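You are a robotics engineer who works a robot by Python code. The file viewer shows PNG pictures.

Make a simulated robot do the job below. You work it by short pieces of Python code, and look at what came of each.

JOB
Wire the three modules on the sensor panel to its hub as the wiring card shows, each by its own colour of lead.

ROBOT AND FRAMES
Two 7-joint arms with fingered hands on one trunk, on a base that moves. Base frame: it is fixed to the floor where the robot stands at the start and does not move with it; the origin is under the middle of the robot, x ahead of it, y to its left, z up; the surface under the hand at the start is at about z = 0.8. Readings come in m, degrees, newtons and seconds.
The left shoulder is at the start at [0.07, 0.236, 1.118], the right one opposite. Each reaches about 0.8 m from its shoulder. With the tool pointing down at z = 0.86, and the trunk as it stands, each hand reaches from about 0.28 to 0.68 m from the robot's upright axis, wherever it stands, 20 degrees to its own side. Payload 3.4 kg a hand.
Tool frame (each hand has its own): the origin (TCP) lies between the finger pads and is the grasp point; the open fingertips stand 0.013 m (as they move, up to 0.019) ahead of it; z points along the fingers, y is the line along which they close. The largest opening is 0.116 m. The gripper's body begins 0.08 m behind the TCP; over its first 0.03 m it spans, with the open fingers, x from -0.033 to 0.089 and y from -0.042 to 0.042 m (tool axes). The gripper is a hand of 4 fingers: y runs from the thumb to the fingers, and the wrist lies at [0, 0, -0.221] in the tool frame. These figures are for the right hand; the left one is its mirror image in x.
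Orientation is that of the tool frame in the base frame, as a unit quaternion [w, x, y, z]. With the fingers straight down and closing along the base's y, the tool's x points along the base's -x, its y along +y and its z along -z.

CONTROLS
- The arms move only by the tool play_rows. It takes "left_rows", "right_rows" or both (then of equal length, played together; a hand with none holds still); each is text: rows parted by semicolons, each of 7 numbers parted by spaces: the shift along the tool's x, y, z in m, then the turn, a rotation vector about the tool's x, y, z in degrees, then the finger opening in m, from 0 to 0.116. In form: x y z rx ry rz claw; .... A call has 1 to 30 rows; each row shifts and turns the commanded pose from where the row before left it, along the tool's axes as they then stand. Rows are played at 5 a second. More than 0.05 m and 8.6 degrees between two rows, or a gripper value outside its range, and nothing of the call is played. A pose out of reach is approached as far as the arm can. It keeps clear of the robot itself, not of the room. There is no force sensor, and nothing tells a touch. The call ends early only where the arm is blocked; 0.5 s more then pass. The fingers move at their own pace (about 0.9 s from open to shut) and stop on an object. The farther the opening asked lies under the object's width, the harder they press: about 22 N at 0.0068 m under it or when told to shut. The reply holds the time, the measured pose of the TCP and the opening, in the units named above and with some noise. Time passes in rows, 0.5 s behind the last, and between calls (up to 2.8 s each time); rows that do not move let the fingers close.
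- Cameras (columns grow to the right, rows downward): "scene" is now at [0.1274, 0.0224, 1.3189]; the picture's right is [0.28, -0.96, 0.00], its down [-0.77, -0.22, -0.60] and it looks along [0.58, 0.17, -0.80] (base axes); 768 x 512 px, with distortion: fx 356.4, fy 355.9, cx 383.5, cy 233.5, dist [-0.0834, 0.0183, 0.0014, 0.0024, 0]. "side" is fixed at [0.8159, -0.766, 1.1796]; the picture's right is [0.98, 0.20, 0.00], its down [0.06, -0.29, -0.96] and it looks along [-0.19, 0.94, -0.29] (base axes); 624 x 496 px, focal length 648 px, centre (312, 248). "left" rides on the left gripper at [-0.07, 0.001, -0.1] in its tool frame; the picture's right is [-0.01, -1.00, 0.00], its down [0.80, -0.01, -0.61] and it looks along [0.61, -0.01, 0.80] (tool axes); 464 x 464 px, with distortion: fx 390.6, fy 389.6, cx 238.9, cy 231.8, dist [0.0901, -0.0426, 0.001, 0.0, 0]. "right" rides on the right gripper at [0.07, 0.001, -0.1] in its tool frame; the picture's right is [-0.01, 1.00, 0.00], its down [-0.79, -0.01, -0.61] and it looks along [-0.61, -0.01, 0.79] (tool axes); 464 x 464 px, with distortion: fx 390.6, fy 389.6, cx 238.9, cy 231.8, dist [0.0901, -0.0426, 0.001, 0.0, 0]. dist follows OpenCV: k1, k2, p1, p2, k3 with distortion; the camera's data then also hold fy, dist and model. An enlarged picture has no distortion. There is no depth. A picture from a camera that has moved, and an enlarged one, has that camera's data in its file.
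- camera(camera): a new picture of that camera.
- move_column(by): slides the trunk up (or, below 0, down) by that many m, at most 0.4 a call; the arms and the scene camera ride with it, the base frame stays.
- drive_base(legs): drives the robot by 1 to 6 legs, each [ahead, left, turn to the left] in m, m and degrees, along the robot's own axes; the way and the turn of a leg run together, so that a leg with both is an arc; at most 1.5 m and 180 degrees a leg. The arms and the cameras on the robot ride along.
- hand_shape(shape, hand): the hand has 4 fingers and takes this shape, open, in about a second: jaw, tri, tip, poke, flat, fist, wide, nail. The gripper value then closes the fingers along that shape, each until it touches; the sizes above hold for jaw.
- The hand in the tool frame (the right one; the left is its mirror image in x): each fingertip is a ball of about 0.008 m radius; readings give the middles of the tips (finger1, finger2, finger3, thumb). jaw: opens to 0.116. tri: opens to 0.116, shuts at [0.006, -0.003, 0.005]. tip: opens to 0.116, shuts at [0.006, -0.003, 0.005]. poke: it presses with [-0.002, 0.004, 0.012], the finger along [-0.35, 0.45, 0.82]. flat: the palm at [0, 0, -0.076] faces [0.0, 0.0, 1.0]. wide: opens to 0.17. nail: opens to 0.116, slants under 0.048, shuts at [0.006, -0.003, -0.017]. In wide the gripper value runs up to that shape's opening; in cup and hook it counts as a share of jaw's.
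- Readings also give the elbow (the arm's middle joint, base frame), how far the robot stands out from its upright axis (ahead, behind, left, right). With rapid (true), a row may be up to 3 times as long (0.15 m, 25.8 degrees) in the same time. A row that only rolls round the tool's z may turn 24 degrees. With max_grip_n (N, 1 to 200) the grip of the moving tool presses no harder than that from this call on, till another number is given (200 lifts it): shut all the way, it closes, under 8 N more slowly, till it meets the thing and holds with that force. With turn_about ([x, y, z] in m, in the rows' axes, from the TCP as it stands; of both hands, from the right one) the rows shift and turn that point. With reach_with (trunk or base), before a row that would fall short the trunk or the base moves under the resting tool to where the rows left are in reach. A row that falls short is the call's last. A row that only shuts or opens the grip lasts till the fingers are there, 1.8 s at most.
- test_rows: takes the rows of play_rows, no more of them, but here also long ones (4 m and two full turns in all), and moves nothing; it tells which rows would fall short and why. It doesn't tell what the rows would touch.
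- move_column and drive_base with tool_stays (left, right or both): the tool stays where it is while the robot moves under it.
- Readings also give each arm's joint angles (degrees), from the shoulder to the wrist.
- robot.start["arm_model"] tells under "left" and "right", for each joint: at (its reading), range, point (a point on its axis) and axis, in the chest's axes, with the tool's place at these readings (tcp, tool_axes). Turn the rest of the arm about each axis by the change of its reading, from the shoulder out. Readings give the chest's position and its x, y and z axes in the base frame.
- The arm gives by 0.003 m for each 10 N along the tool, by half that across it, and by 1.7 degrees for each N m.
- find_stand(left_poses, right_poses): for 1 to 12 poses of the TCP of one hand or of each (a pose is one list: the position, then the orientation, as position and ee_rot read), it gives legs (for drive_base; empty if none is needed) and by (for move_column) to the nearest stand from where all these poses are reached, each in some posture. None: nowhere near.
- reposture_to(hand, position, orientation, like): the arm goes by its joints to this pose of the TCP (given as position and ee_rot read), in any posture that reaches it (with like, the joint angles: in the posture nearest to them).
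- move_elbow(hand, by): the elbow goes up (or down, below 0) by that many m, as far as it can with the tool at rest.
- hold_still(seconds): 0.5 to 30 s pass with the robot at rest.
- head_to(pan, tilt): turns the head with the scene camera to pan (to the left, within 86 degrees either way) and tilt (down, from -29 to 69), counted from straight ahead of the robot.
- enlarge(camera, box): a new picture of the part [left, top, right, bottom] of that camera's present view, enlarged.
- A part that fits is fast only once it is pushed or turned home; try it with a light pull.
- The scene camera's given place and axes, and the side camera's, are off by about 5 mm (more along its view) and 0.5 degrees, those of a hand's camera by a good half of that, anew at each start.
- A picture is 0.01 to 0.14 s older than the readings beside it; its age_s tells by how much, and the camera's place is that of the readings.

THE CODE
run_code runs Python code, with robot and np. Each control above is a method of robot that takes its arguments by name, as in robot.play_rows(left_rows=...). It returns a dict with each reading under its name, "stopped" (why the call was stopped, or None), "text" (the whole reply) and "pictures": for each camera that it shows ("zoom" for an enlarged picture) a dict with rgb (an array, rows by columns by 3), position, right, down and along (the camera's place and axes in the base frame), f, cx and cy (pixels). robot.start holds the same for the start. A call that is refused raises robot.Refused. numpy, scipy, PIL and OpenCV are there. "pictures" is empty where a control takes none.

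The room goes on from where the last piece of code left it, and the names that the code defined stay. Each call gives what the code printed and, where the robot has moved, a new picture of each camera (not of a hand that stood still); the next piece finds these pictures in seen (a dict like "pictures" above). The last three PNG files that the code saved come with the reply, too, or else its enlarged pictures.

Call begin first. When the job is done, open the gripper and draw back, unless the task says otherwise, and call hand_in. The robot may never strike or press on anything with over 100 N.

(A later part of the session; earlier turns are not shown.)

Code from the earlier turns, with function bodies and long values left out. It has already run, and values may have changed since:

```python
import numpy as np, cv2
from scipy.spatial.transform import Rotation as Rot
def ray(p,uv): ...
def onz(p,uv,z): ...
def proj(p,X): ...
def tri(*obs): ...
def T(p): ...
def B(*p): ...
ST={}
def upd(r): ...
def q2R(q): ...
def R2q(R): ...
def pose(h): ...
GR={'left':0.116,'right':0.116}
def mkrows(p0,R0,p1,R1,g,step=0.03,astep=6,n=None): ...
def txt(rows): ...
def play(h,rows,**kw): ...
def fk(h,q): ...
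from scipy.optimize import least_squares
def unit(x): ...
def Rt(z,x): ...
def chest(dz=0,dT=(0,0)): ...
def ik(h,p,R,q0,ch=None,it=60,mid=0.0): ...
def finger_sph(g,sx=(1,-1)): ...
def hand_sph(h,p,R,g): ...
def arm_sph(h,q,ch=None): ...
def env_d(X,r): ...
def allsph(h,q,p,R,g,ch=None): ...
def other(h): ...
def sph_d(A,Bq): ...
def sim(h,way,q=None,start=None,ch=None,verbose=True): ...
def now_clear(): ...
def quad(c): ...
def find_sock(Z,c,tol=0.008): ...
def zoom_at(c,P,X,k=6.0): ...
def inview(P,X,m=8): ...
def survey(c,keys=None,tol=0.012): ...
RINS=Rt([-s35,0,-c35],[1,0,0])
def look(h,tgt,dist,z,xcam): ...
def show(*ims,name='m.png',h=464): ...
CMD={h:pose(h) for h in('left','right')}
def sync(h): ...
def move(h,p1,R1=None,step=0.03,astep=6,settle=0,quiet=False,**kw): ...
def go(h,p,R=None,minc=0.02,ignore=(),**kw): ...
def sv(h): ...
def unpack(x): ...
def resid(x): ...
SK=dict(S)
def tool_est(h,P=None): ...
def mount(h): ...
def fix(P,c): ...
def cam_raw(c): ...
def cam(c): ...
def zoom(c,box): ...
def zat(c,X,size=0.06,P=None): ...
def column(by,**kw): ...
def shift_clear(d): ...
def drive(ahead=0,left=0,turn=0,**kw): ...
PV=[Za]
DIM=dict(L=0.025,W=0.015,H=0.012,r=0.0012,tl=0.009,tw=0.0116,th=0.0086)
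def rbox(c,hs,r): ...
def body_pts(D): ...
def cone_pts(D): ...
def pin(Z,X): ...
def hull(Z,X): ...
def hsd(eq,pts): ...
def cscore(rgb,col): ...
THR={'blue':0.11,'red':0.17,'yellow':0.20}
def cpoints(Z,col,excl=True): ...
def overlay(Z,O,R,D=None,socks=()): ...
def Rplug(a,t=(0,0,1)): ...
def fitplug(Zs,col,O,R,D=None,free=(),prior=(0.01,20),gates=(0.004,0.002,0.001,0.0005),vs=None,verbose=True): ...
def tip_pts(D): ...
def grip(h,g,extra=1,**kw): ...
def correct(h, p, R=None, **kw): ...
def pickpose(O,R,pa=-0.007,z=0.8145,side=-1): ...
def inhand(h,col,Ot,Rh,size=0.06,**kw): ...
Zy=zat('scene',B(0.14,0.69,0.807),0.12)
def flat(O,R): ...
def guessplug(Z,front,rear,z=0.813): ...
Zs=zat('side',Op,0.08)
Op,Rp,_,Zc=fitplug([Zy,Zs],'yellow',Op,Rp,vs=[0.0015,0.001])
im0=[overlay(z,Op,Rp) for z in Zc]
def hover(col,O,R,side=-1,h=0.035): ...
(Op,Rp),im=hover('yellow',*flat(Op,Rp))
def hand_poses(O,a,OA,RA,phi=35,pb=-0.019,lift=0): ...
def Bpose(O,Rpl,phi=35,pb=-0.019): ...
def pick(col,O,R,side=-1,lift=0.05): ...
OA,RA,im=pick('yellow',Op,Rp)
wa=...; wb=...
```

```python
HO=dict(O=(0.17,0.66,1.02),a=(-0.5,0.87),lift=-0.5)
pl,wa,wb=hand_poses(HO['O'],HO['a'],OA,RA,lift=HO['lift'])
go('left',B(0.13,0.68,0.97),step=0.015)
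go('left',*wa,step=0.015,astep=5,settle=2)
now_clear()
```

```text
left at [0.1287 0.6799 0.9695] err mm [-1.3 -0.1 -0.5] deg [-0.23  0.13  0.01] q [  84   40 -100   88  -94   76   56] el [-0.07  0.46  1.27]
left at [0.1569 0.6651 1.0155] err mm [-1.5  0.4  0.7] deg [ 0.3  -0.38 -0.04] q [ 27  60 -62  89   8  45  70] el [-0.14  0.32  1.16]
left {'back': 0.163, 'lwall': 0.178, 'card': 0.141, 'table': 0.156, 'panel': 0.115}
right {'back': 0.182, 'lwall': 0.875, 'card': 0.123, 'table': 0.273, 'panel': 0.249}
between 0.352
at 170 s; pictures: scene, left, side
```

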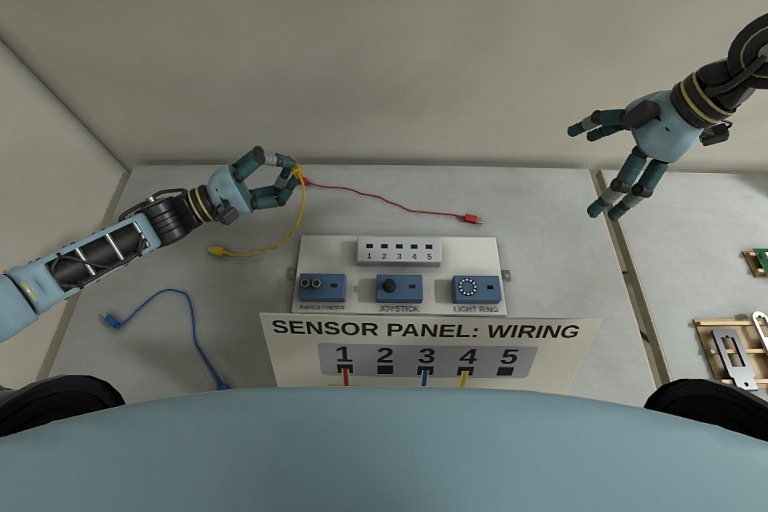

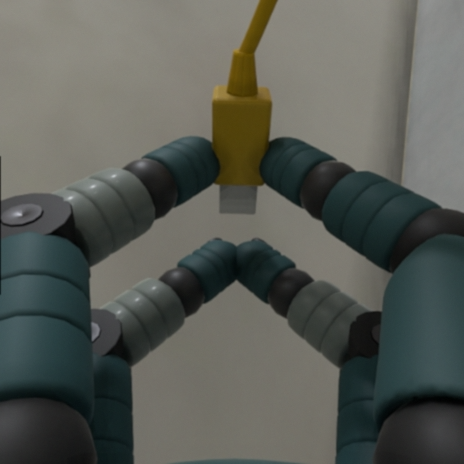

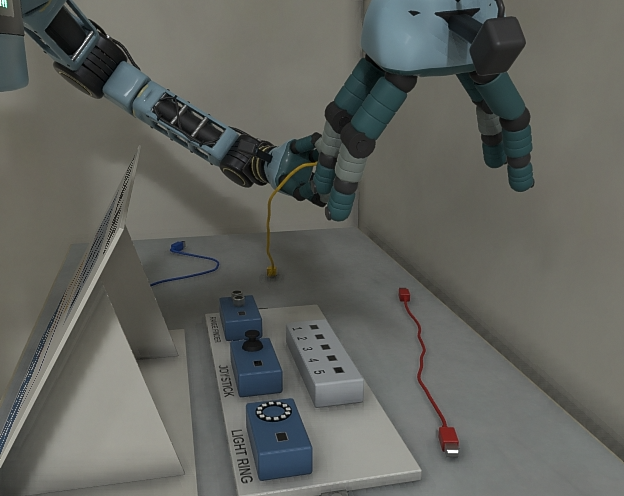

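```python
r=upd(robot.hand_shape(shape='tip',hand='right'));grip('right',0.036)
OA,RA,im=inhand('left','yellow',OA,RA,prior=(0.003,10));print(OA,RA[:,0],RA[:,2])
p,R=tool_est('left');Oh,Rh=p+R@OA,R@RA
pb_,Rb=Bpose(Oh,Rh)
for g in (0.026,0.036,0.046):
    print(g,[round(sph_d(hand_sph('left',p,R,0.013),hand_sph('right',pb_-Rb[:,2]*d,Rb,g)),4) for d in (0,0.01,0.03,0.06)])
go('right',B(0.42,0.60,1.14),Rt([-0.4,0.1,-1],[0.5,1,0.]))
go('right',pb_-Rb[:,2]*0.06,Rb,settle=2)
Zr=zat('right',Oh-Rh[:,0]*0.01,0.09);Zs=zat('side',Oh,0.2);Zc_=zat('scene',Oh,0.2)
show(overlay(Zr,Oh,Rh),overlay(Zs,Oh,Rh),overlay(Zc_,Oh,Rh))
```

```text
right width 0.0349 [[0.0188, 0.0247, 0.0053], [-0.0194, 0.0257, 0.0052], [-0.0187, -0.026, 0.0039], [0.0194, -0.0251, 0.0043]]
fit n [194] rms mm 0.073 {} shifts mm [[-0.0, 0.0]]
[-0.0109 -0.0001  0.0086] [ 0.9985  0.0236 -0.05  ] [-0.0496 -0.015  -0.9987]
0.026 [np.float64(0.0062), np.float64(0.0092), np.float64(0.019), np.float64(0.0425)]
0.036 [np.float64(0.0081), np.float64(0.0108), np.float64(0.0195), np.float64(0.0419)]
0.046 [np.float64(0.0103), np.float64(0.0126), np.float64(0.0201), np.float64(0.0416)]
right at [0.4197 0.5978 1.1362] err mm [-0.3 -2.2 -3.8] deg [-0.04 -0.19  0.19] q [ 89  55 -82 119 -83  75   0] el [0.76 0.42 1.3 ]
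right at [0.2031 0.6032 1.0705] err mm [ 2.5 -0.  -3.2] deg [-0.01 -0.26  0.17] q [  94    6  -99  104 -118   72  -17] el [0.55 0.52 1.32]
at 179 s; pictures: scene, right, side, m.png
```

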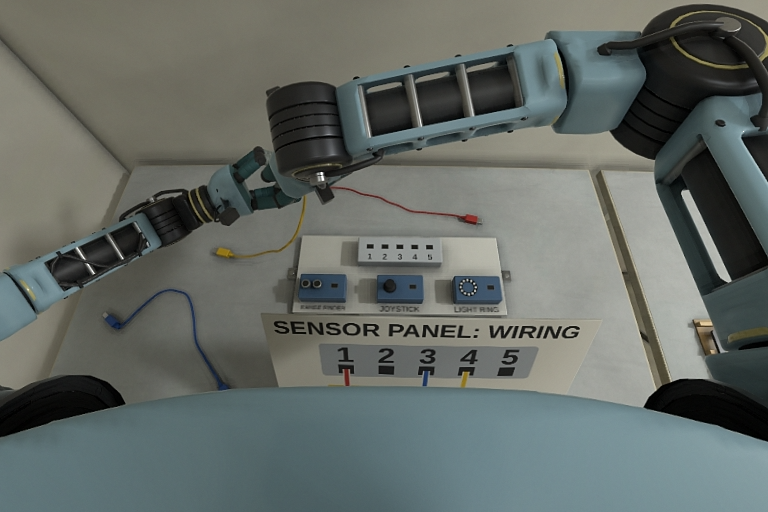

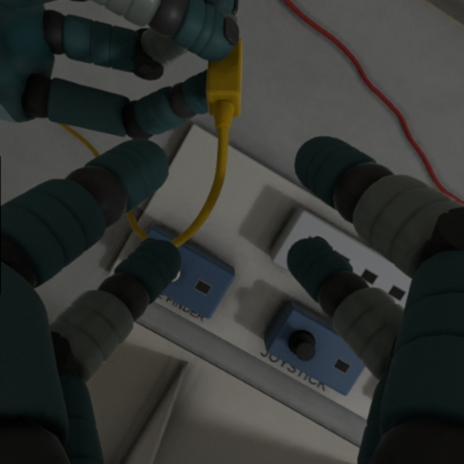

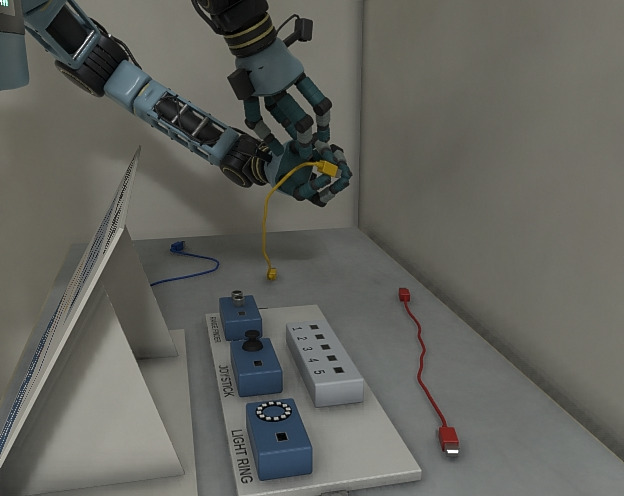

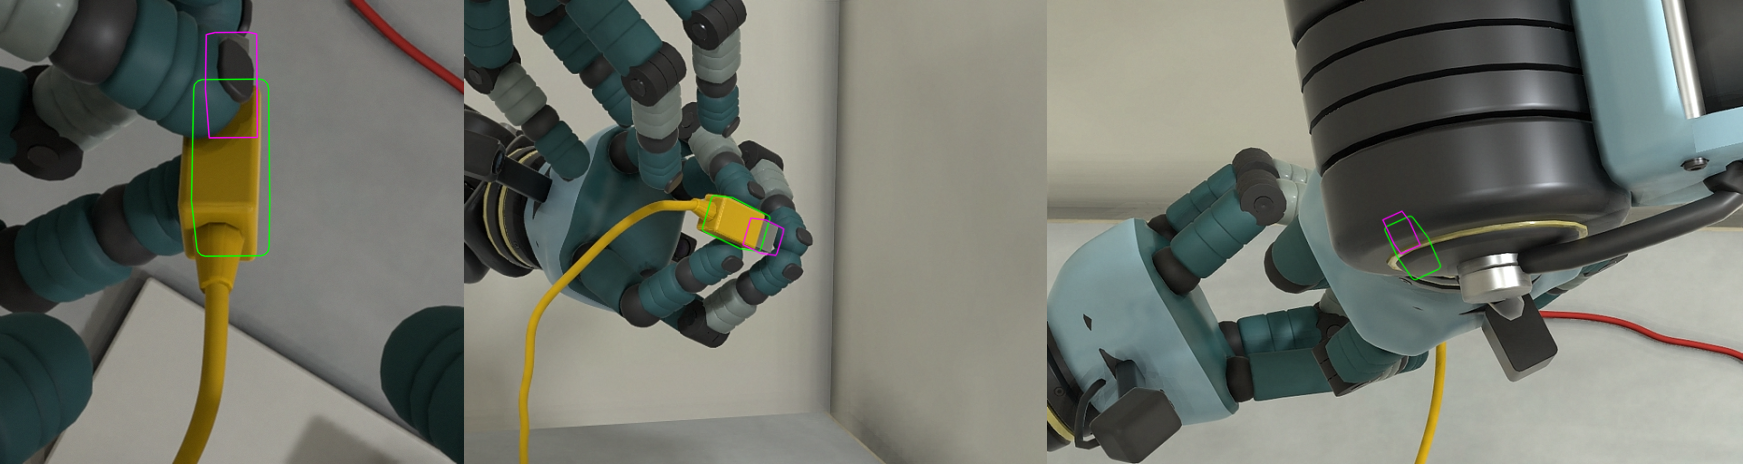

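```python
def refit_ho(col,Oh,Rh):
    Zs=[zat('right',Oh-Rh[:,0]*0.01,0.07),zat('left',Oh-Rh[:,0]*0.01,0.06),zat('side',Oh,0.08)]
    o,r,_,Zc=fitplug(Zs,col,Oh,Rh,vs=[0.0002,0.0012,0.0015],prior=(0.003,6),gates=(0.003,0.0015,0.0008,0.0005))
    print('moved mm',(r.T@(o-Oh)*1000).round(1),'deg',np.degrees(Rot.from_matrix(Rh.T@r).as_rotvec()).round(1))
    return o,r,[overlay(z,o,r) for z in Zc]
Oh,Rh,ims=refit_ho('yellow',Oh,Rh)
pb_,Rb=Bpose(Oh,Rh)
correct('right',pb_-Rb[:,2]*0.025,Rb,step=0.01)
Oh,Rh,ims=refit_ho('yellow',Oh,Rh);pb_,Rb=Bpose(Oh,Rh)
correct('right',pb_,Rb,step=0.008)
Oh,Rh,ims=refit_ho('yellow',Oh,Rh)
p,R=tool_est('right');print('pinch in plug frame',Rh.T@(p+R@[0.019,0,0.004]-Oh))
show(*ims)
```

```text
fit n [132, 197, 88] rms mm 0.078 {} shifts mm [[0.3, -0.2], [1.5, 0.3], [1.0, 2.5]]
moved mm [0.6 1.7 1.1] deg [ 0.6  1.9 -0.4]
right now [0.1879 0.6184 1.0425] off mm [-2.4  1.4  1.4] deg [ 0.15  0.31 -0.09]
fit n [124, 196, 61] rms mm 0.103 {} shifts mm [[0.4, -0.3], [2.3, 0.4], [0.8, 3.3]]
moved mm [0.2 0.8 0.3] deg [-0.8  0.5  0.4]
right now [0.1838 0.6281 1.0195] off mm [-1.  -0.   0.5] deg [-0.26  0.04  0.11]
fit n [125, 36, 10] rms mm 0.104 {} shifts mm [[-0.0, 0.0], [1.3, -0.2], [2.4, 1.0]]
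moved mm [-0.8 -2.5  0.3] deg [-0.6 -0.1 -3.6]
pinch in plug frame [-0.0179  0.0007  0.0006]
at 182 s; pictures: scene, right, side, m.png
```

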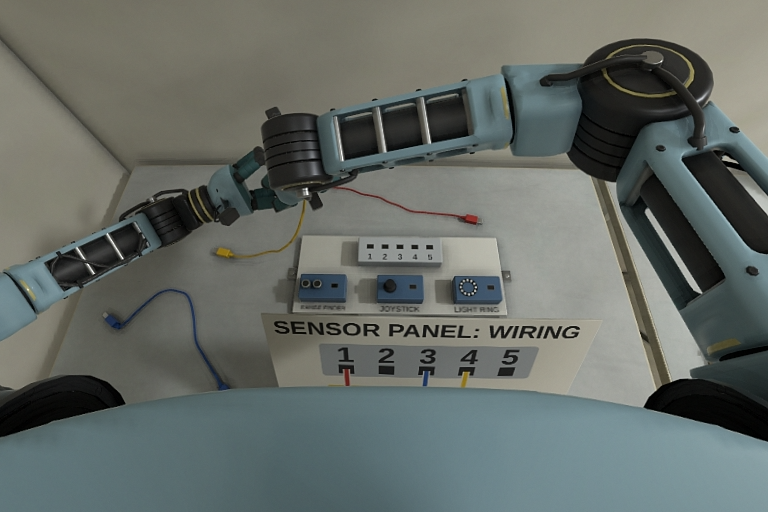

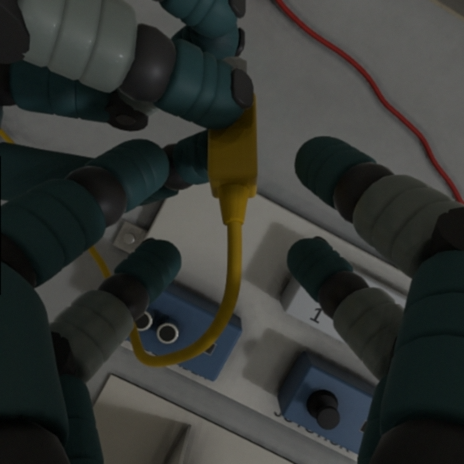

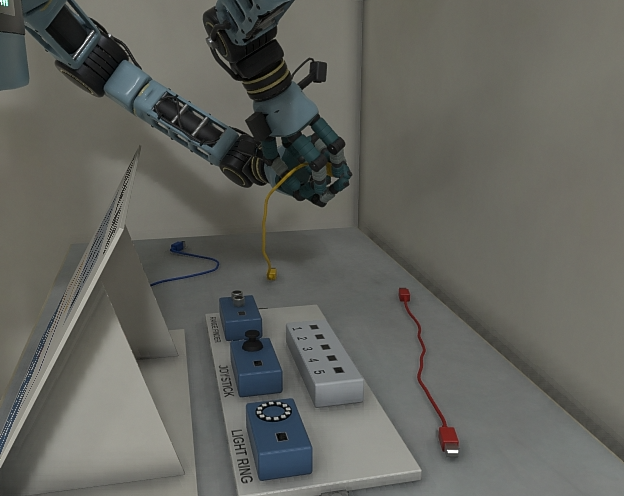

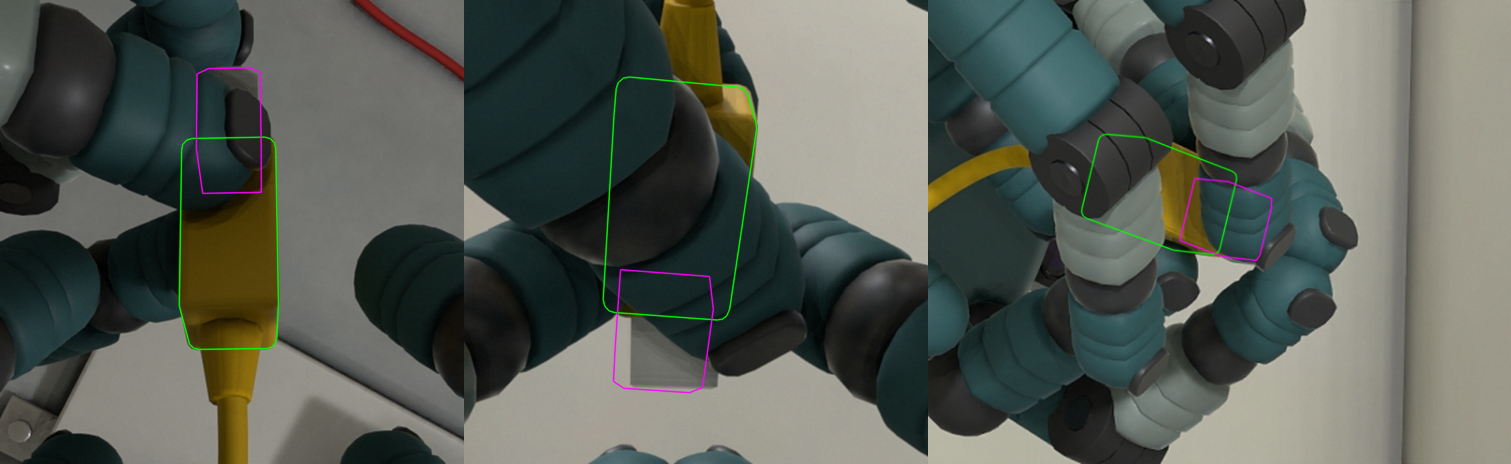

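```python
grip('right',0.016,extra=0,max_grip_n=22);grip('right',0.005,extra=3)
a=cam('right')
grip('left',0.04,extra=2)
pc,Rc=CMD['left']
move('left',pc-Rc[:,2]*0.03,step=0.01);move('left',pc-Rc[:,2]*0.09,step=0.02,settle=1)
print(ST['right_gripper_width'],ST['right_fingertips'])
def inB(col,Oh,Rh,others=('left','side'),**kw):
    Zs=[zat('right',Oh-Rh[:,0]*0.006,0.06)]+[zat(c,Oh-Rh[:,0]*0.006,0.07) for c in others if inview(cam(c),Oh)]
    o,r,_,Zc=fitplug(Zs,col,Oh,Rh,vs=[1e-5]+[0.0015]*(len(Zs)-1),prior=(0.003,6),gates=(0.003,0.0015,0.0008,0.0005),**kw)
    p,R=Zs[0]['tool'];OB,RB=R.T@(o-p),R.T@r
    print('OB',OB,'a',RB[:,0],'t',RB[:,2],'pinch in plug',(RB.T@([0.019,0,0.004]-OB)*1000).round(1))
    return OB,RB,[overlay(z,o,r) for z in Zc]
OB,RB,ims=inB('yellow',Oh,Rh);show(*ims)
```

```text
right width 0.0151 [[0.0192, 0.0169, 0.0051], [-0.0182, 0.0148, 0.005], [-0.0195, -0.0146, 0.0055], [0.0193, -0.0161, 0.0048]]
right width 0.0097 [[0.0187, 0.0119, 0.004], [-0.0187, 0.0046, 0.0012], [-0.0184, -0.005, 0.0017], [0.02, -0.0107, 0.004]]
left width 0.0398 [[-0.0195, 0.028, 0.0044], [0.0189, 0.028, 0.0046], [0.019, -0.0277, 0.0047], [-0.0185, -0.0282, 0.0048]]
left at [0.1314 0.6521 1.013 ] err mm [-0.4  1.4 -0.7] deg [ 0.32 -0.34 -0.23] q [ 26  64 -63  89  11  48  68] el [-0.15  0.31  1.18]
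left at [0.0773 0.6234 1.0108] err mm [-1.5  0.8 -0.9] deg [ 0.1  -0.35  0.15] q [ 21  71 -62  88  14  57  67] el [-0.17  0.29  1.2 ]
0.0097 [[0.0187, 0.0119, 0.004], [-0.0187, 0.0046, 0.0012], [-0.0184, -0.005, 0.0017], [0.02, -0.0107, 0.004]]
fit n [241, 126, 8] rms mm 0.148 {} shifts mm [[0.0, -0.0], [0.9, -1.0], [2.2, 0.5]]
OB [0.0305 0.0002 0.0167] a [ 0.5868 -0.0037  0.8097] t [ 0.0083 -0.9999 -0.0106] pinch in plug [-17.    1.8   0.2]
at 191 s; pictures: scene, right, left, side, m.png
```

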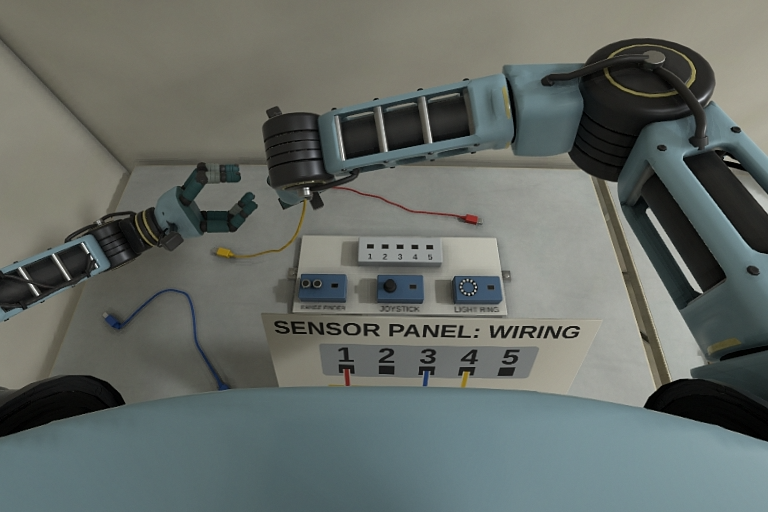

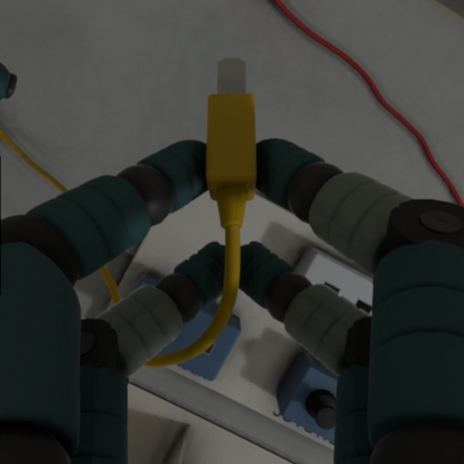

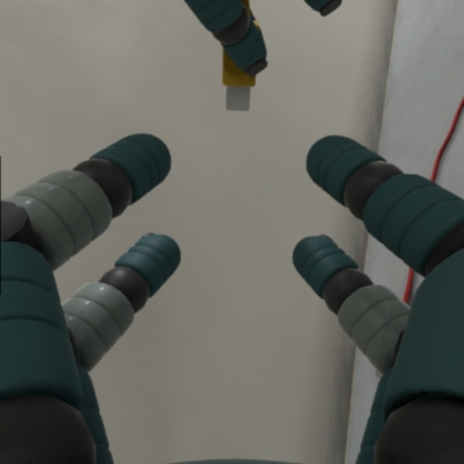

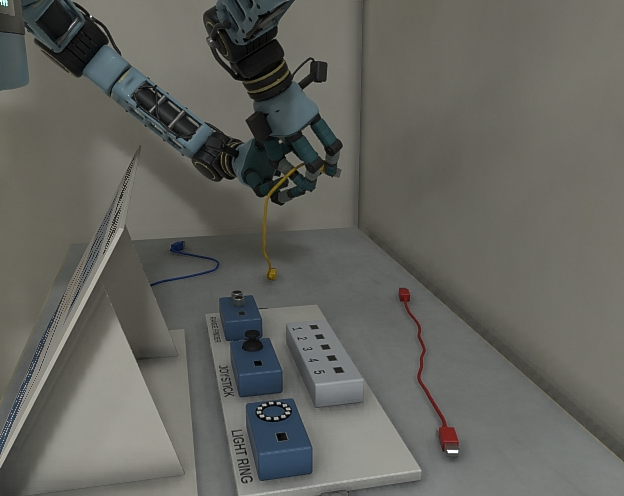

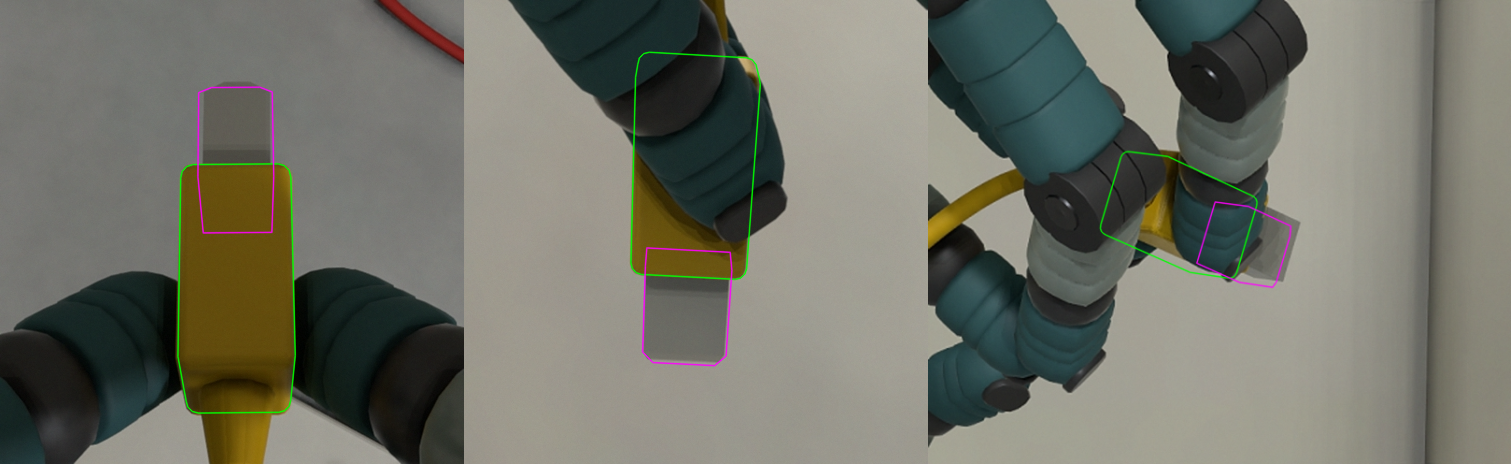

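```python
DIM.update(tw=0.0117,th=0.0087,tl=0.013)
def tip_pts(D):
    return np.array([[x,sy*D['tw']/2,sz*(D['th']/2-c)] for x,c in[(-0.001,0),(D['tl']-0.0016,0),(D['tl'],0.0016)] for sy in(1,-1) for sz in(1,-1)])
def plug_target(k,h,RB):
    Rn=RINS@RB;Rp_=Rplug([0,0,-1],[0,np.sign(T(Rn[:,2])[1]),0])
    return SK[k]+[0,0,h+DIM['tl']],Rp_
def ins_pose(k,h,OB,RB):
    O,Rp_=plug_target(k,h,RB);R=Rp_@RB.T;return O-R@OB,R
def obs_pose(k,az=135,dist=0.23,zc=0.125,tilt=(0,0)):
    d=np.array([np.cos(np.radians(az)),np.sin(np.radians(az)),0]);R=Rt([tilt[0],tilt[1],-1],-d)
    c=SK[k]+B(d*dist)+[0,0,zc];return c-R@mount('left')[0],R
LPARK=(B(-0.02,0.60,1.08),Rt([0.3,0.1,-1],[1,-0.5,0]))
sim('left',[(B(0.0,0.60,1.07),CMD['left'][1]),LPARK])
wi=ins_pose('rf',0.015,OB,RB);print(T(wi[0]))
wm=(B(0.22,0.58,1.03),wi[1])
sim('right',[wm,wi])
wo=obs_pose('rf',az=125,zc=0.14);print(T(wo[0]))
ql,_,_=sim('left',[(B(0.0,0.60,1.07),CMD['left'][1]),LPARK,(wo[0]+[0,0,0.08],wo[1]),wo])
qr,_,_=sim('right',[wm,wi],verbose=False)
print(sph_d(allsph('left',ql,*wo,0.116),allsph('right',qr,*wi,0.01)))
```

```text
sim left err 0.0000 q [ 54.  82. -52. 110. -81.  81.  -3.] {'back': 0.16, 'lwall': 0.108, 'card': 0.168, 'table': 0.159, 'panel': 0.151, 'other': 0.061}
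[0.209  0.5176 0.9024]
sim right err 0.0000 q [  51.   22.  -88.  100. -119.   48.   75.] {'back': 0.178, 'lwall': 0.515, 'card': 0.023, 'table': 0.079, 'panel': 0.037, 'other': 0.05}
[0.1334 0.6474 0.8826]
sim left err 0.0000 q [  53.   38.  -73.   87. -119.   81.   -8.] {'back': 0.13, 'lwall': 0.108, 'card': 0.14, 'table': 0.07, 'panel': 0.029, 'other': -0.022}
0.06800423790980888
at 191 s; pictures: none, as the robot has not moved
```

```python
go('left',B(0.0,0.60,1.07));go('left',*LPARK)
go('right',*wm,step=0.012,astep=5,settle=1);now_clear()
sim('right',[wi])
```

```text
left at [-0.0011  0.5991  1.0693] err mm [-1.1 -0.9 -0.7] deg [-0.06 -0.2   0.1 ] q [ 19  86 -60  90  19  67  70] el [-0.19  0.26  1.26]
left at [-0.0232  0.6003  1.0798] err mm [-3.2  0.3 -0.2] deg [ 0.05 -0.17  0.08] q [ 51  83 -50 110 -81  80  -4] el [-0.19  0.29  1.28]
right at [0.2206 0.5801 1.0317] err mm [0.6 0.1 1.7] deg [-0.04 -0.34  0.  ] q [  64   23  -77  102 -103   62   72] el [0.64 0.48 1.19]
left {'back': 0.2, 'lwall': 0.131, 'card': 0.226, 'table': 0.257, 'panel': 0.265}
right {'back': 0.226, 'lwall': 0.572, 'card': 0.09, 'table': 0.209, 'panel': 0.167}
between 0.187
sim right err 0.0000 q [  50.   22.  -88.  100. -119.   49.   75.] {'back': 0.235, 'lwall': 0.561, 'card': 0.022, 'table': 0.079, 'panel': 0.037, 'other': 0.191}
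at 204 s; pictures: scene, right, left, side
```

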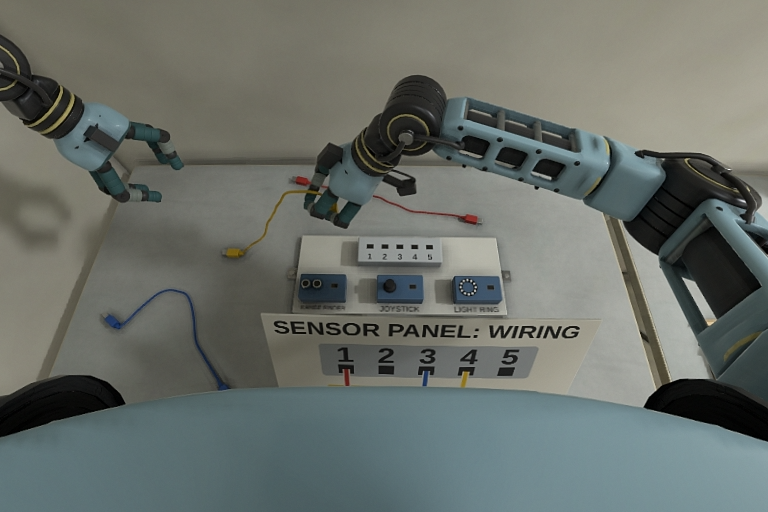

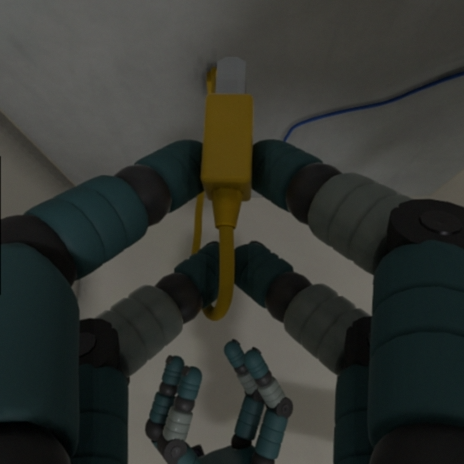

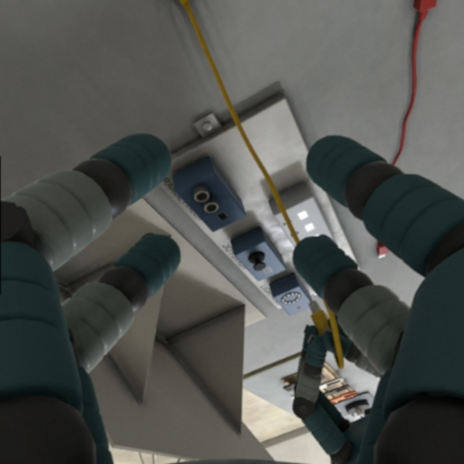

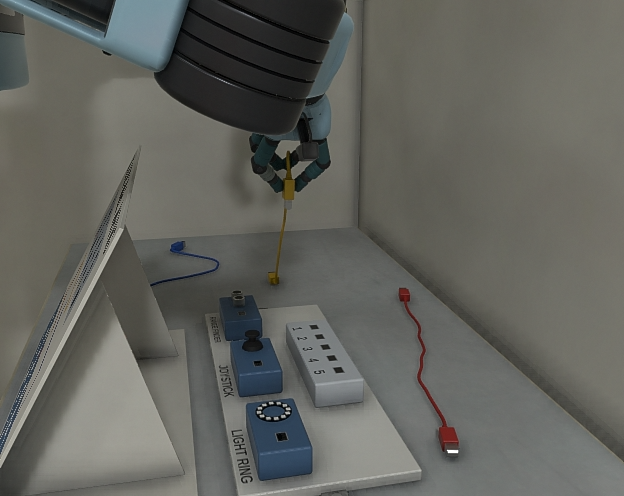

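```python
r=upd(robot.move_elbow(hand='right',by=0.11));print(r['stopped'],T(ST['right_elbow']),ST['right_joint angles'])
pm,Rm=tool_est('right');print('off',(pm-CMD['right'][0])*1000)
go('right',wi[0]+[0,0,0.03],wi[1],step=0.015,minc=0.02)
go('right',*wi,step=0.01,minc=0.015,settle=1);now_clear()
grip('left',0.116)
go('left',wo[0]+B(-0.02,0.02,0.1),wo[1]);now_clear()
```

```text
None [0.6322 0.5007 1.2983] [91.8, 22.3, -107.2, 102.3, -82.0, 38.6, 73.9]
off [-0.3009 -0.4162  1.3011]
right at [0.2093 0.5189 0.9305] err mm [ 0.2  1.3 -1.9] deg [-0.04 -0.34  0.  ] q [  84   17 -118  105 -107   28   94] el [0.61 0.5  1.25]
right at [0.2087 0.516  0.9002] err mm [-0.3 -1.6 -2.2] deg [-0.04 -0.34  0.  ] q [  80   15 -120  101 -110   25   94] el [0.6  0.5  1.24]
left {'back': 0.2, 'lwall': 0.133, 'card': 0.226, 'table': 0.257, 'panel': 0.265}
right {'back': 0.29, 'lwall': 0.56, 'card': 0.065, 'table': 0.077, 'panel': 0.035}
between 0.237
left width 0.1161 [[-0.019, 0.0666, 0.0048], [0.0188, 0.0665, 0.0054], [0.0196, -0.0663, 0.0051], [-0.02, -0.0661, 0.0054]]
left at [0.1122 0.6668 0.982 ] err mm [-1.2 -0.6 -0.6] deg [ 0.23  0.02 -0.22] q [  61   43  -68   94 -111   92  -10] el [-0.09  0.43  1.2 ]
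left {'back': 0.11, 'lwall': 0.233, 'card': 0.188, 'table': 0.169, 'panel': 0.137}
right {'back': 0.29, 'lwall': 0.56, 'card': 0.066, 'table': 0.077, 'panel': 0.035}
between 0.122
at 212 s; pictures: scene, right, left, side
```

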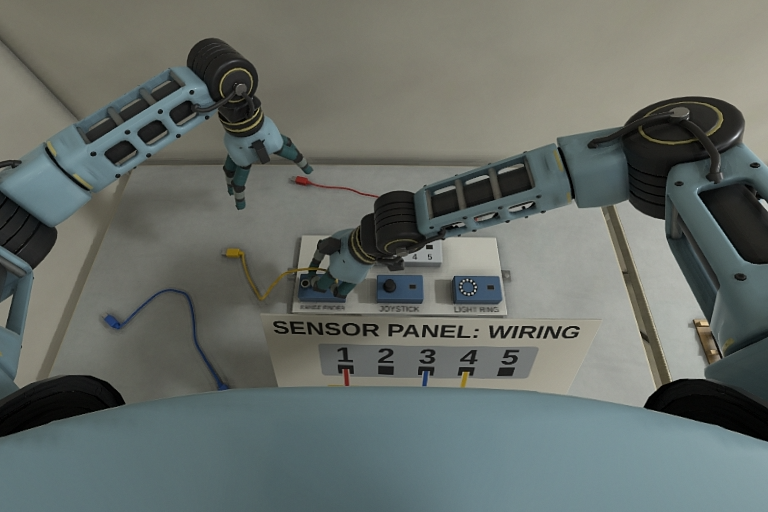

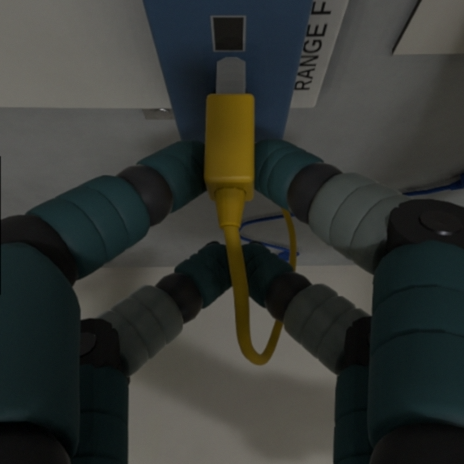

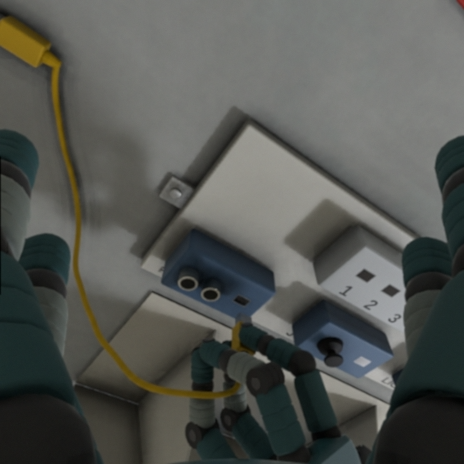

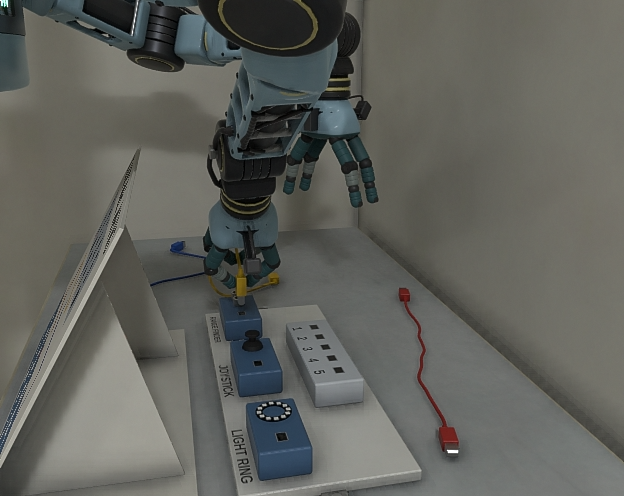

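```python
go('left',wo[0]+[0,0,0.005],wo[1],settle=1)
from scipy.ndimage import map_coordinates
def sock_shift(Z,k,O=None,R=None,rng=0.0025):
    # 2-D image shift of the socket (inner dark edge + outer rim edge) against its prediction, skipping what the plug hides
    c=SK[k];ppm=Z['f']/((c-Z['position'])@Z['along']);g=cv2.GaussianBlur(Z['rgb'].astype(np.float32)[...,0],(0,0),1.0)
    Q=quad(c);P=[];N=[]
    for i in range(4):
        a,b=pin(Z,Q[i]),pin(Z,Q[(i+1)%4]);n=np.array([b[1]-a[1],a[0]-b[0]]);n/=np.linalg.norm(n)
        if n@(a-pin(Z,c))<0:n=-n
        for s in np.linspace(0.1,0.9,14):P.append(a+(b-a)*s);N.append(n)
    P=np.array(P);N=np.array(N);E=np.repeat(np.arange(4),14)
    if O is not None:
        ok=np.ones(len(P),bool)
        for pts in(tip_pts(DIM),body_pts(DIM)):ok&=hsd(hull(Z,pts@R.T+O)[1],P)>0.0008*ppm
        P,N,E=P[ok],N[ok],E[ok]
    samp=lambda X:map_coordinates(g,[X[...,1],X[...,0]],order=1,mode='nearest')
    r=np.arange(-rng*ppm,rng*ppm,1.0);G=np.stack(np.meshgrid(r,r),-1).reshape(-1,2);X=P[None]+G[:,None]
    o,i=samp(X+N*1.8),samp(X-N*1.8);sc=(np.clip((o-i)/(o+i+10),-0.3,0.3)).mean(1);s0=G[sc.argmax()]
    t=np.arange(-4,4.01,0.25);X=P[:,None]+s0+N[:,None]*t[None,:,None];d=np.clip(samp(X+N[:,None])-samp(X-N[:,None]),0,None)**3+1e-9
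    off=(d*t).sum(1)/d.sum(1)
    s=least_squares(lambda x:np.r_[N@x[:2]+x[2]-off,0.3*x[2],0.05*x[:2]],[0,0,0],loss='soft_l1',f_scale=0.5).x
    return (s0+s[:2])/ppm,round(float(sc.max()),2),np.bincount(E,minlength=4).tolist(),s[2]/ppm
def anchor(Z,k,O=None,R=None,rng=0.003):
    s,sc,n,gro=sock_shift(Z,k,O,R,rng);print('  ',Z['cam'],k,'shift mm',(s*1000).round(2),'score',sc,n,'grow %.2f'%(gro*1000))
    return dict(Z,position=Z['position']-Z['right']*s[0]-Z['down']*s[1])
def align_views(k,O,R,cams=('right','left','side'),anch=None,size=0.06):
    Zs=[]
    for c in cams:
        Z=zat(c,(O+SK[k])/2,size);Zs.append(anchor(Z,(anch or {}).get(c,k),O,R))
    return Zs
def report(k,O,R):
    tip=O+R[:,0]*DIM['tl'];a=T(R[:,0]);t=T(R[:,2])
    print('tip-socket mm (u,v,z)',(T(tip-SK[k])*1000).round(2),'lean deg (tip toward u,v)',np.degrees(a[:2]).round(1),'yaw',np.degrees(np.arctan(-t[0]/t[1])).round(1))
def measure(k,col,OB,RB,cams=('right','left','side'),anch=None,size=0.06):
    p,R=tool_est('right');O,Rp_=p+R@OB,R@RB
    Zs=align_views(k,O,Rp_,cams,anch,size)
    o,r,_,Zc=fitplug(Zs,col,O,Rp_,vs=[0.0001]*len(Zs),prior=(0.003,3),gates=(0.003,0.0015,0.0008,0.0005))
    report(k,o,r);return o,r,Zc
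o,r_,Zc=measure('rf','yellow',OB,RB);show(*[overlay(z,o,r_,socks=['rf']) for z in Zc])
```

```text
left at [0.131  0.6496 0.8859] err mm [-2.4  2.2 -1.7] deg [ 0.23  0.02 -0.07] q [  53   39  -74   89 -118   81   -8] el [-0.07  0.42  1.17]
   right rf shift mm [0.36 0.74] score 0.24 [14, 14, 14, 14] grow -0.08
   left rf shift mm [-0.3  -1.38] score 0.29 [14, 14, 14, 14] grow -0.00
   side rf shift mm [0.1  0.07] score 0.23 [14, 14, 14, 14] grow -0.10
fit n [111, 138, 105] rms mm 0.170 {} shifts mm [[-0.0, 0.1], [0.0, -0.1], [-0.1, 0.0]]
tip-socket mm (u,v,z) [ 2.12  0.4  15.08] lean deg (tip toward u,v) [-0.8  1.2] yaw -4.2
at 214 s; pictures: scene, left, side, m.png
```

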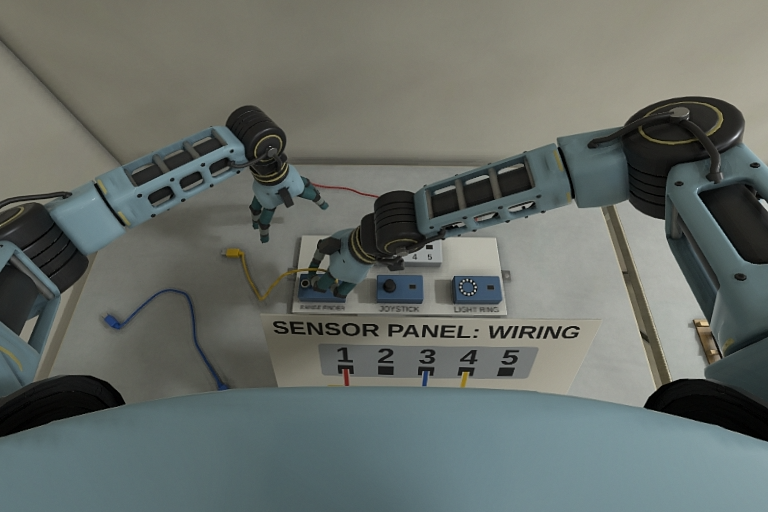

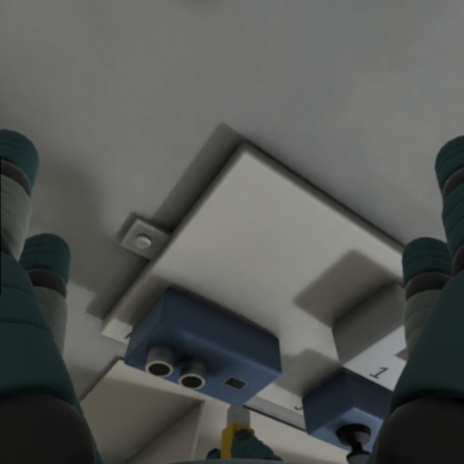

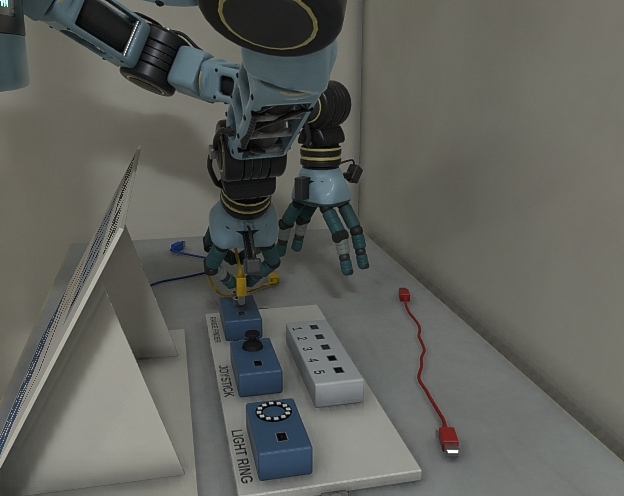

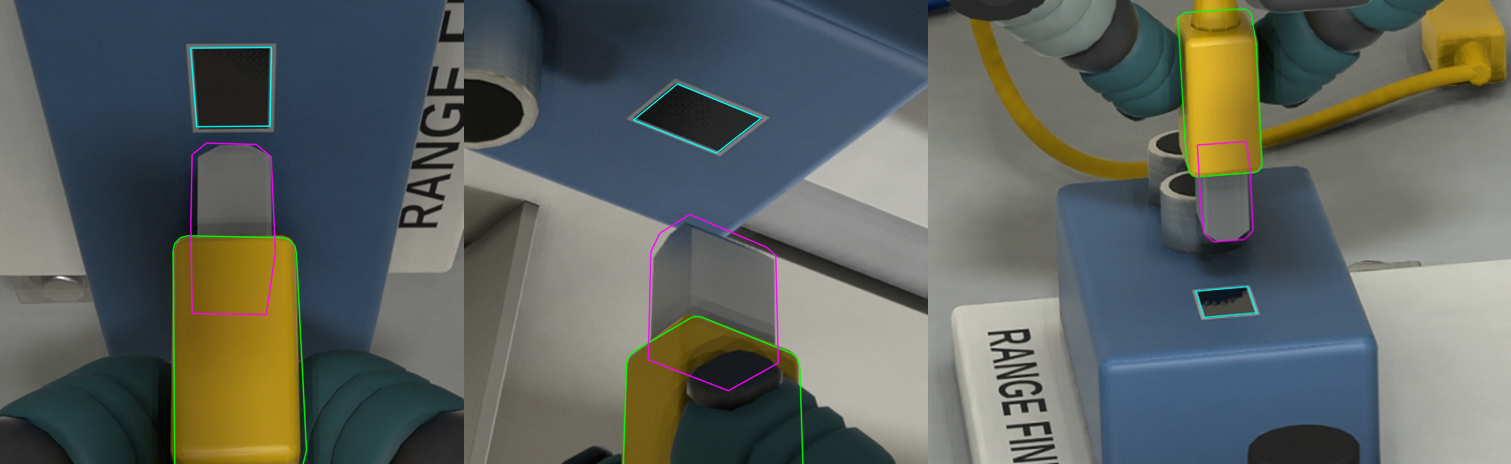

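```python
DIM.update(cl=0.002,cw=0.002)
def tip_pts(D):
    return np.array([[x,sy*D['tw']/2,sz*(D['th']/2-c)] for x,c in[(-0.001,0),(D['tl']-D['cl'],0),(D['tl'],D['cw'])] for sy in(1,-1) for sz in(1,-1)])
def hull_samples(V,step):
    P=[];N=[];c=V.mean(0)
    for i in range(len(V)):
        a,b=V[i],V[(i+1)%len(V)];L=np.linalg.norm(b-a)
        if L<step*0.8:continue
        n=np.array([b[1]-a[1],a[0]-b[0]])/L
        if n@(a-c)<0:n=-n
        m=max(1,int(L/step))
        for s in (np.arange(m)+0.5)/m:P.append(a+(b-a)*s);N.append(n)
    return np.array(P),np.array(N)
def edge_pts(Z,col,o,R,D,rng,ks=()):
    ppm=Z['f']/((o-Z['position'])@Z['along']);H,W=Z['rgb'].shape[:2]
    im=cv2.GaussianBlur(Z['rgb'].astype(np.float32),(0,0),0.9);sc=cscore(Z['rgb'],col)
    hb=hull(Z,body_pts(D)@R.T+o);ht=hull(Z,tip_pts(D)@R.T+o);hc=hull(Z,cone_pts(D)@R.T+o);out=[]
    S=lambda I,X:map_coordinates(I,[X[...,1],X[...,0]],order=1,mode='nearest')
    S3=lambda X:np.stack([S(im[...,c],X) for c in range(3)],-1)
    for which,(V,_) in enumerate((hb,ht)):
        P,N=hull_samples(V,5)
        ok=(P[:,0]>6)&(P[:,1]>6)&(P[:,0]<W-7)&(P[:,1]<H-7)
        if which==0:
            ok&=hsd(hc[1],P)>0.0008*ppm
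            if (Z['position']-o)@R[:,0]>0:ok&=hsd(ht[1],P)>0.0005*ppm
        else:
            ok&=hsd(hb[1],P)>0.0006*ppm
            for k in ks: ok&=P[:,0]>-1
        P,N=P[ok],N[ok]
        if len(P)==0:out.append(np.zeros((0,2)));continue
        t=np.arange(-rng*ppm,rng*ppm+0.01,0.5);X=P[:,None]+N[:,None]*t[None,:,None];n=N[:,None]
        a,b=S3(X-n*1.2),S3(X+n*1.2);gm=np.linalg.norm(a-b,axis=2);ai,bo=S3(X-n*4),S3(X+n*4)
        teal=lambda x:((x[...,1]-x[...,0])/(x.sum(-1)+15)>0.06)&((x[...,2]-x[...,1])/(x.sum(-1)+15)<0.035)
        if which==0: good=(S(sc,X-n*4)>THR[col])&(S(sc,X+n*4)<THR[col]*0.7)&~teal(bo)
        else: good=((ai.max(-1)-ai.min(-1))/(ai.sum(-1)+15)<0.05)&~teal(bo)
        gm=gm*good*np.exp(-0.5*(t/(rng*ppm))**2)[None];j=gm.argmax(1);i=np.arange(len(P))
        keep=(gm[i,j]>4)&(j>0)&(j<len(t)-1)
        out.append(X[i,j][keep])
    return out,ppm
def refine(Zs,col,O,R,D=None,free=(),vs=None,prior=(0.003,4),rngs=(0.001,0.0006,0.0004),verbose=True,wts=None):
    D=dict(D or DIM);nf=len(free);nv=len(Zs);vs=np.array(vs if vs is not None else [0.0001]*nv,float)
    x=np.r_[np.zeros(6),[D[k] for k in free],np.zeros(2*nv)]
    def st(x):
        for i,k in enumerate(free):D[k]=float(x[6+i])
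        sh=x[6+nf:].reshape(-1,2)*vs[:,None]
        return O+x[:3],R@Rot.from_rotvec(x[3:6]).as_matrix(),[dict(Z,position=Z['position']+Z['right']*s[0]+Z['down']*s[1]) for Z,s in zip(Zs,sh)]
    for rng in rngs:
        o,Rr,Zc=st(x);E=[edge_pts(Z,col,o,Rr,D,rng) for Z in Zc];npt=sum(len(e[0])+len(e[1]) for e,_ in E)
        def f(x):
            o,Rr,Zc=st(x);M=[body_pts(D)@Rr.T+o,tip_pts(D)@Rr.T+o];r=[]
            for Z,(e,ppm) in zip(Zc,E):
                for m,p in zip(M,e):
                    if len(p):r.append(hsd(hull(Z,m)[1],p)/ppm/0.0001)
            return np.r_[np.concatenate(r),2*x[:3]/prior[0],2*x[3:6]/np.radians(prior[1]),2*x[6+nf:]]
        def loss(z):
            t=1+z;rho=np.stack([np.log(t),1/t,-1/t**2]);rho[0,npt:]=z[npt:];rho[1,npt:]=1;rho[2,npt:]=0;return rho
        s=least_squares(f,x,x_scale=np.r_[[1e-3]*3,[0.05]*3,[1e-3]*nf,[1.]*(2*nv)],loss=loss,max_nfev=40);x=s.x
    o,Rr,Zc=st(x)
    if verbose:print('refine n',[(len(e[0]),len(e[1])) for e,_ in E],'med mm %.3f'%(np.median(np.abs(s.fun[:npt]))*0.1),{k:round(D[k],5) for k in free},'shifts',(x[6+nf:].reshape(-1,2)*vs[:,None]*1000).round(2).tolist())
    return o,Rr,D,Zc
DIM.update(th=0.008)
o2,r2,Dn,Zc2=refine(Zc,'yellow',o,r_,free=('W','H','r','tw','th','tl','cl','cw'),rngs=(0.001,0.0007,0.0005,0.0004));report('rf',o2,r2)
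show(*[overlay(z,o2,r2,Dn,socks=['rf']) for z in Zc2])
o3,r3,D3,Zc3=refine(PV,'blue',B(-0.0126,0.3432,0.8063),Rplug([-0.0187,-1,0]),free=('L','W','H','r','tw','th','tl','cl','cw'),vs=[0.0007]*4,rngs=(0.0012,0.0007,0.0005,0.0004))
```

```text
refine n [(104, 45), (60, 53), (53, 30)] med mm 0.042 {'W': 0.01574, 'H': 0.01283, 'r': 0.00145, 'tw': 0.01152, 'th': 0.00797, 'tl': 0.01251, 'cl': 0.00135, 'cw': 0.00275} shifts [[0.0, -0.05], [-0.09, 0.07], [0.09, 0.02]]
tip-socket mm (u,v,z) [ 2.64 -0.33 14.8 ] lean deg (tip toward u,v) [0.9 0.2] yaw 0.4
refine n [(106, 41), (121, 46), (117, 48), (95, 56)] med mm 0.027 {'L': 0.02598, 'W': 0.01616, 'H': 0.01293, 'r': 0.00162, 'tw': 0.01168, 'th': 0.00808, 'tl': 0.01301, 'cl': 0.00224, 'cw': 0.00253} shifts [[0.2, 0.45], [0.08, -0.78], [0.2, 0.48], [0.3, -0.28]]
at 214 s; pictures: m.png
```

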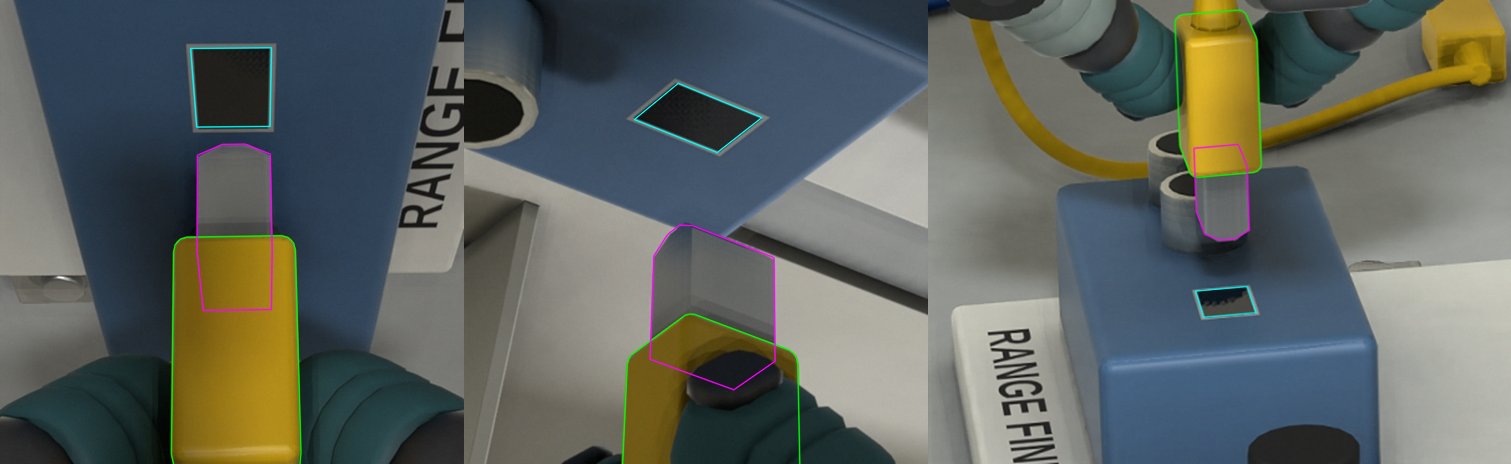

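```python
DIM.update(W=0.0159,H=0.0129,r=0.0015,tw=0.0116,th=0.008,tl=0.0128,cl=0.0018,cw=0.0025);SW,SH=0.0124,0.0092
HB={}
def setHB(o,r):
    p,R=tool_est('right');HB['O'],HB['R']=R.T@(o-p),R.T@r;HB['o'],HB['r']=o,r
setHB(o2,r2)
def measure(k,col,cams=('right','left','side'),anch=None,size=0.06,coarse=False):
    p,R=tool_est('right');O,Rp_=p+R@HB['O'],R@HB['R']
    Zs=align_views(k,O,Rp_,cams,anch,size)
    if coarse: O,Rp_,_,_=fitplug(Zs,col,O,Rp_,vs=[0.0001]*len(Zs),prior=(0.003,1),gates=(0.003,0.0015,0.0008))
    o,r,_,Zc=refine(Zs,col,O,Rp_,prior=(0.002,2),rngs=(0.0012,0.0008,0.0005,0.0004))
    report(k,o,r);setHB(o,r);HB['ims']=[overlay(z,o,r,socks=[k]) for z in Zc];return o,r
def servo(k,h,rot=False,step=0.004):
    o,r=HB['o'],HB['r'];tip=o+r[:,0]*DIM['tl'];pc,Rc=CMD['right'];dR=np.eye(3)
    if rot: dR=Rplug([0,0,-1],[0,np.sign(T(r[:,2])[1]),0])@r.T
    tgt=SK[k]+[0,0,h];p,_=tool_est('right')
    move('right',pc+(tgt+dR@(p-tip))-p,dR@Rc,step=step,settle=2,quiet=True)
servo('rf',0.008,rot=True);measure('rf','yellow')
servo('rf',0.003);measure('rf','yellow');show(*HB['ims'])
```

```text
right rf shift mm [-0.78  0.19] score 0.3 [14, 14, 12, 0] grow -0.08
   left rf shift mm [-0.31 -1.2 ] score 0.3 [14, 14, 14, 14] grow 0.06
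   side rf shift mm [0.1  0.06] score 0.24 [14, 14, 14, 14] grow -0.05
refine n [(107, 35), (62, 34), (52, 31)] med mm 0.047 {} shifts [[-0.02, -0.12], [-0.06, 0.04], [0.03, -0.08]]
tip-socket mm (u,v,z) [0.6  0.11 9.1 ] lean deg (tip toward u,v) [ 0.1 -0. ] yaw -0.2
   right rf shift mm [-0.03  0.12] score 0.3 [7, 14, 7, 0] grow -0.11
   left rf shift mm [-0.53 -0.95] score 0.27 [1, 9, 14, 14] grow 0.19
   side rf shift mm [0.14 0.18] score 0.25 [14, 14, 11, 1] grow -0.08
refine n [(109, 9), (60, 9), (58, 10)] med mm 0.058 {} shifts [[-0.05, -0.13], [-0.16, 0.15], [0.11, 0.03]]
tip-socket mm (u,v,z) [-0.17  0.9   3.1 ] lean deg (tip toward u,v) [ 0.6 -0.1] yaw -0.1
at 216 s; pictures: scene, right, side, m.png
```

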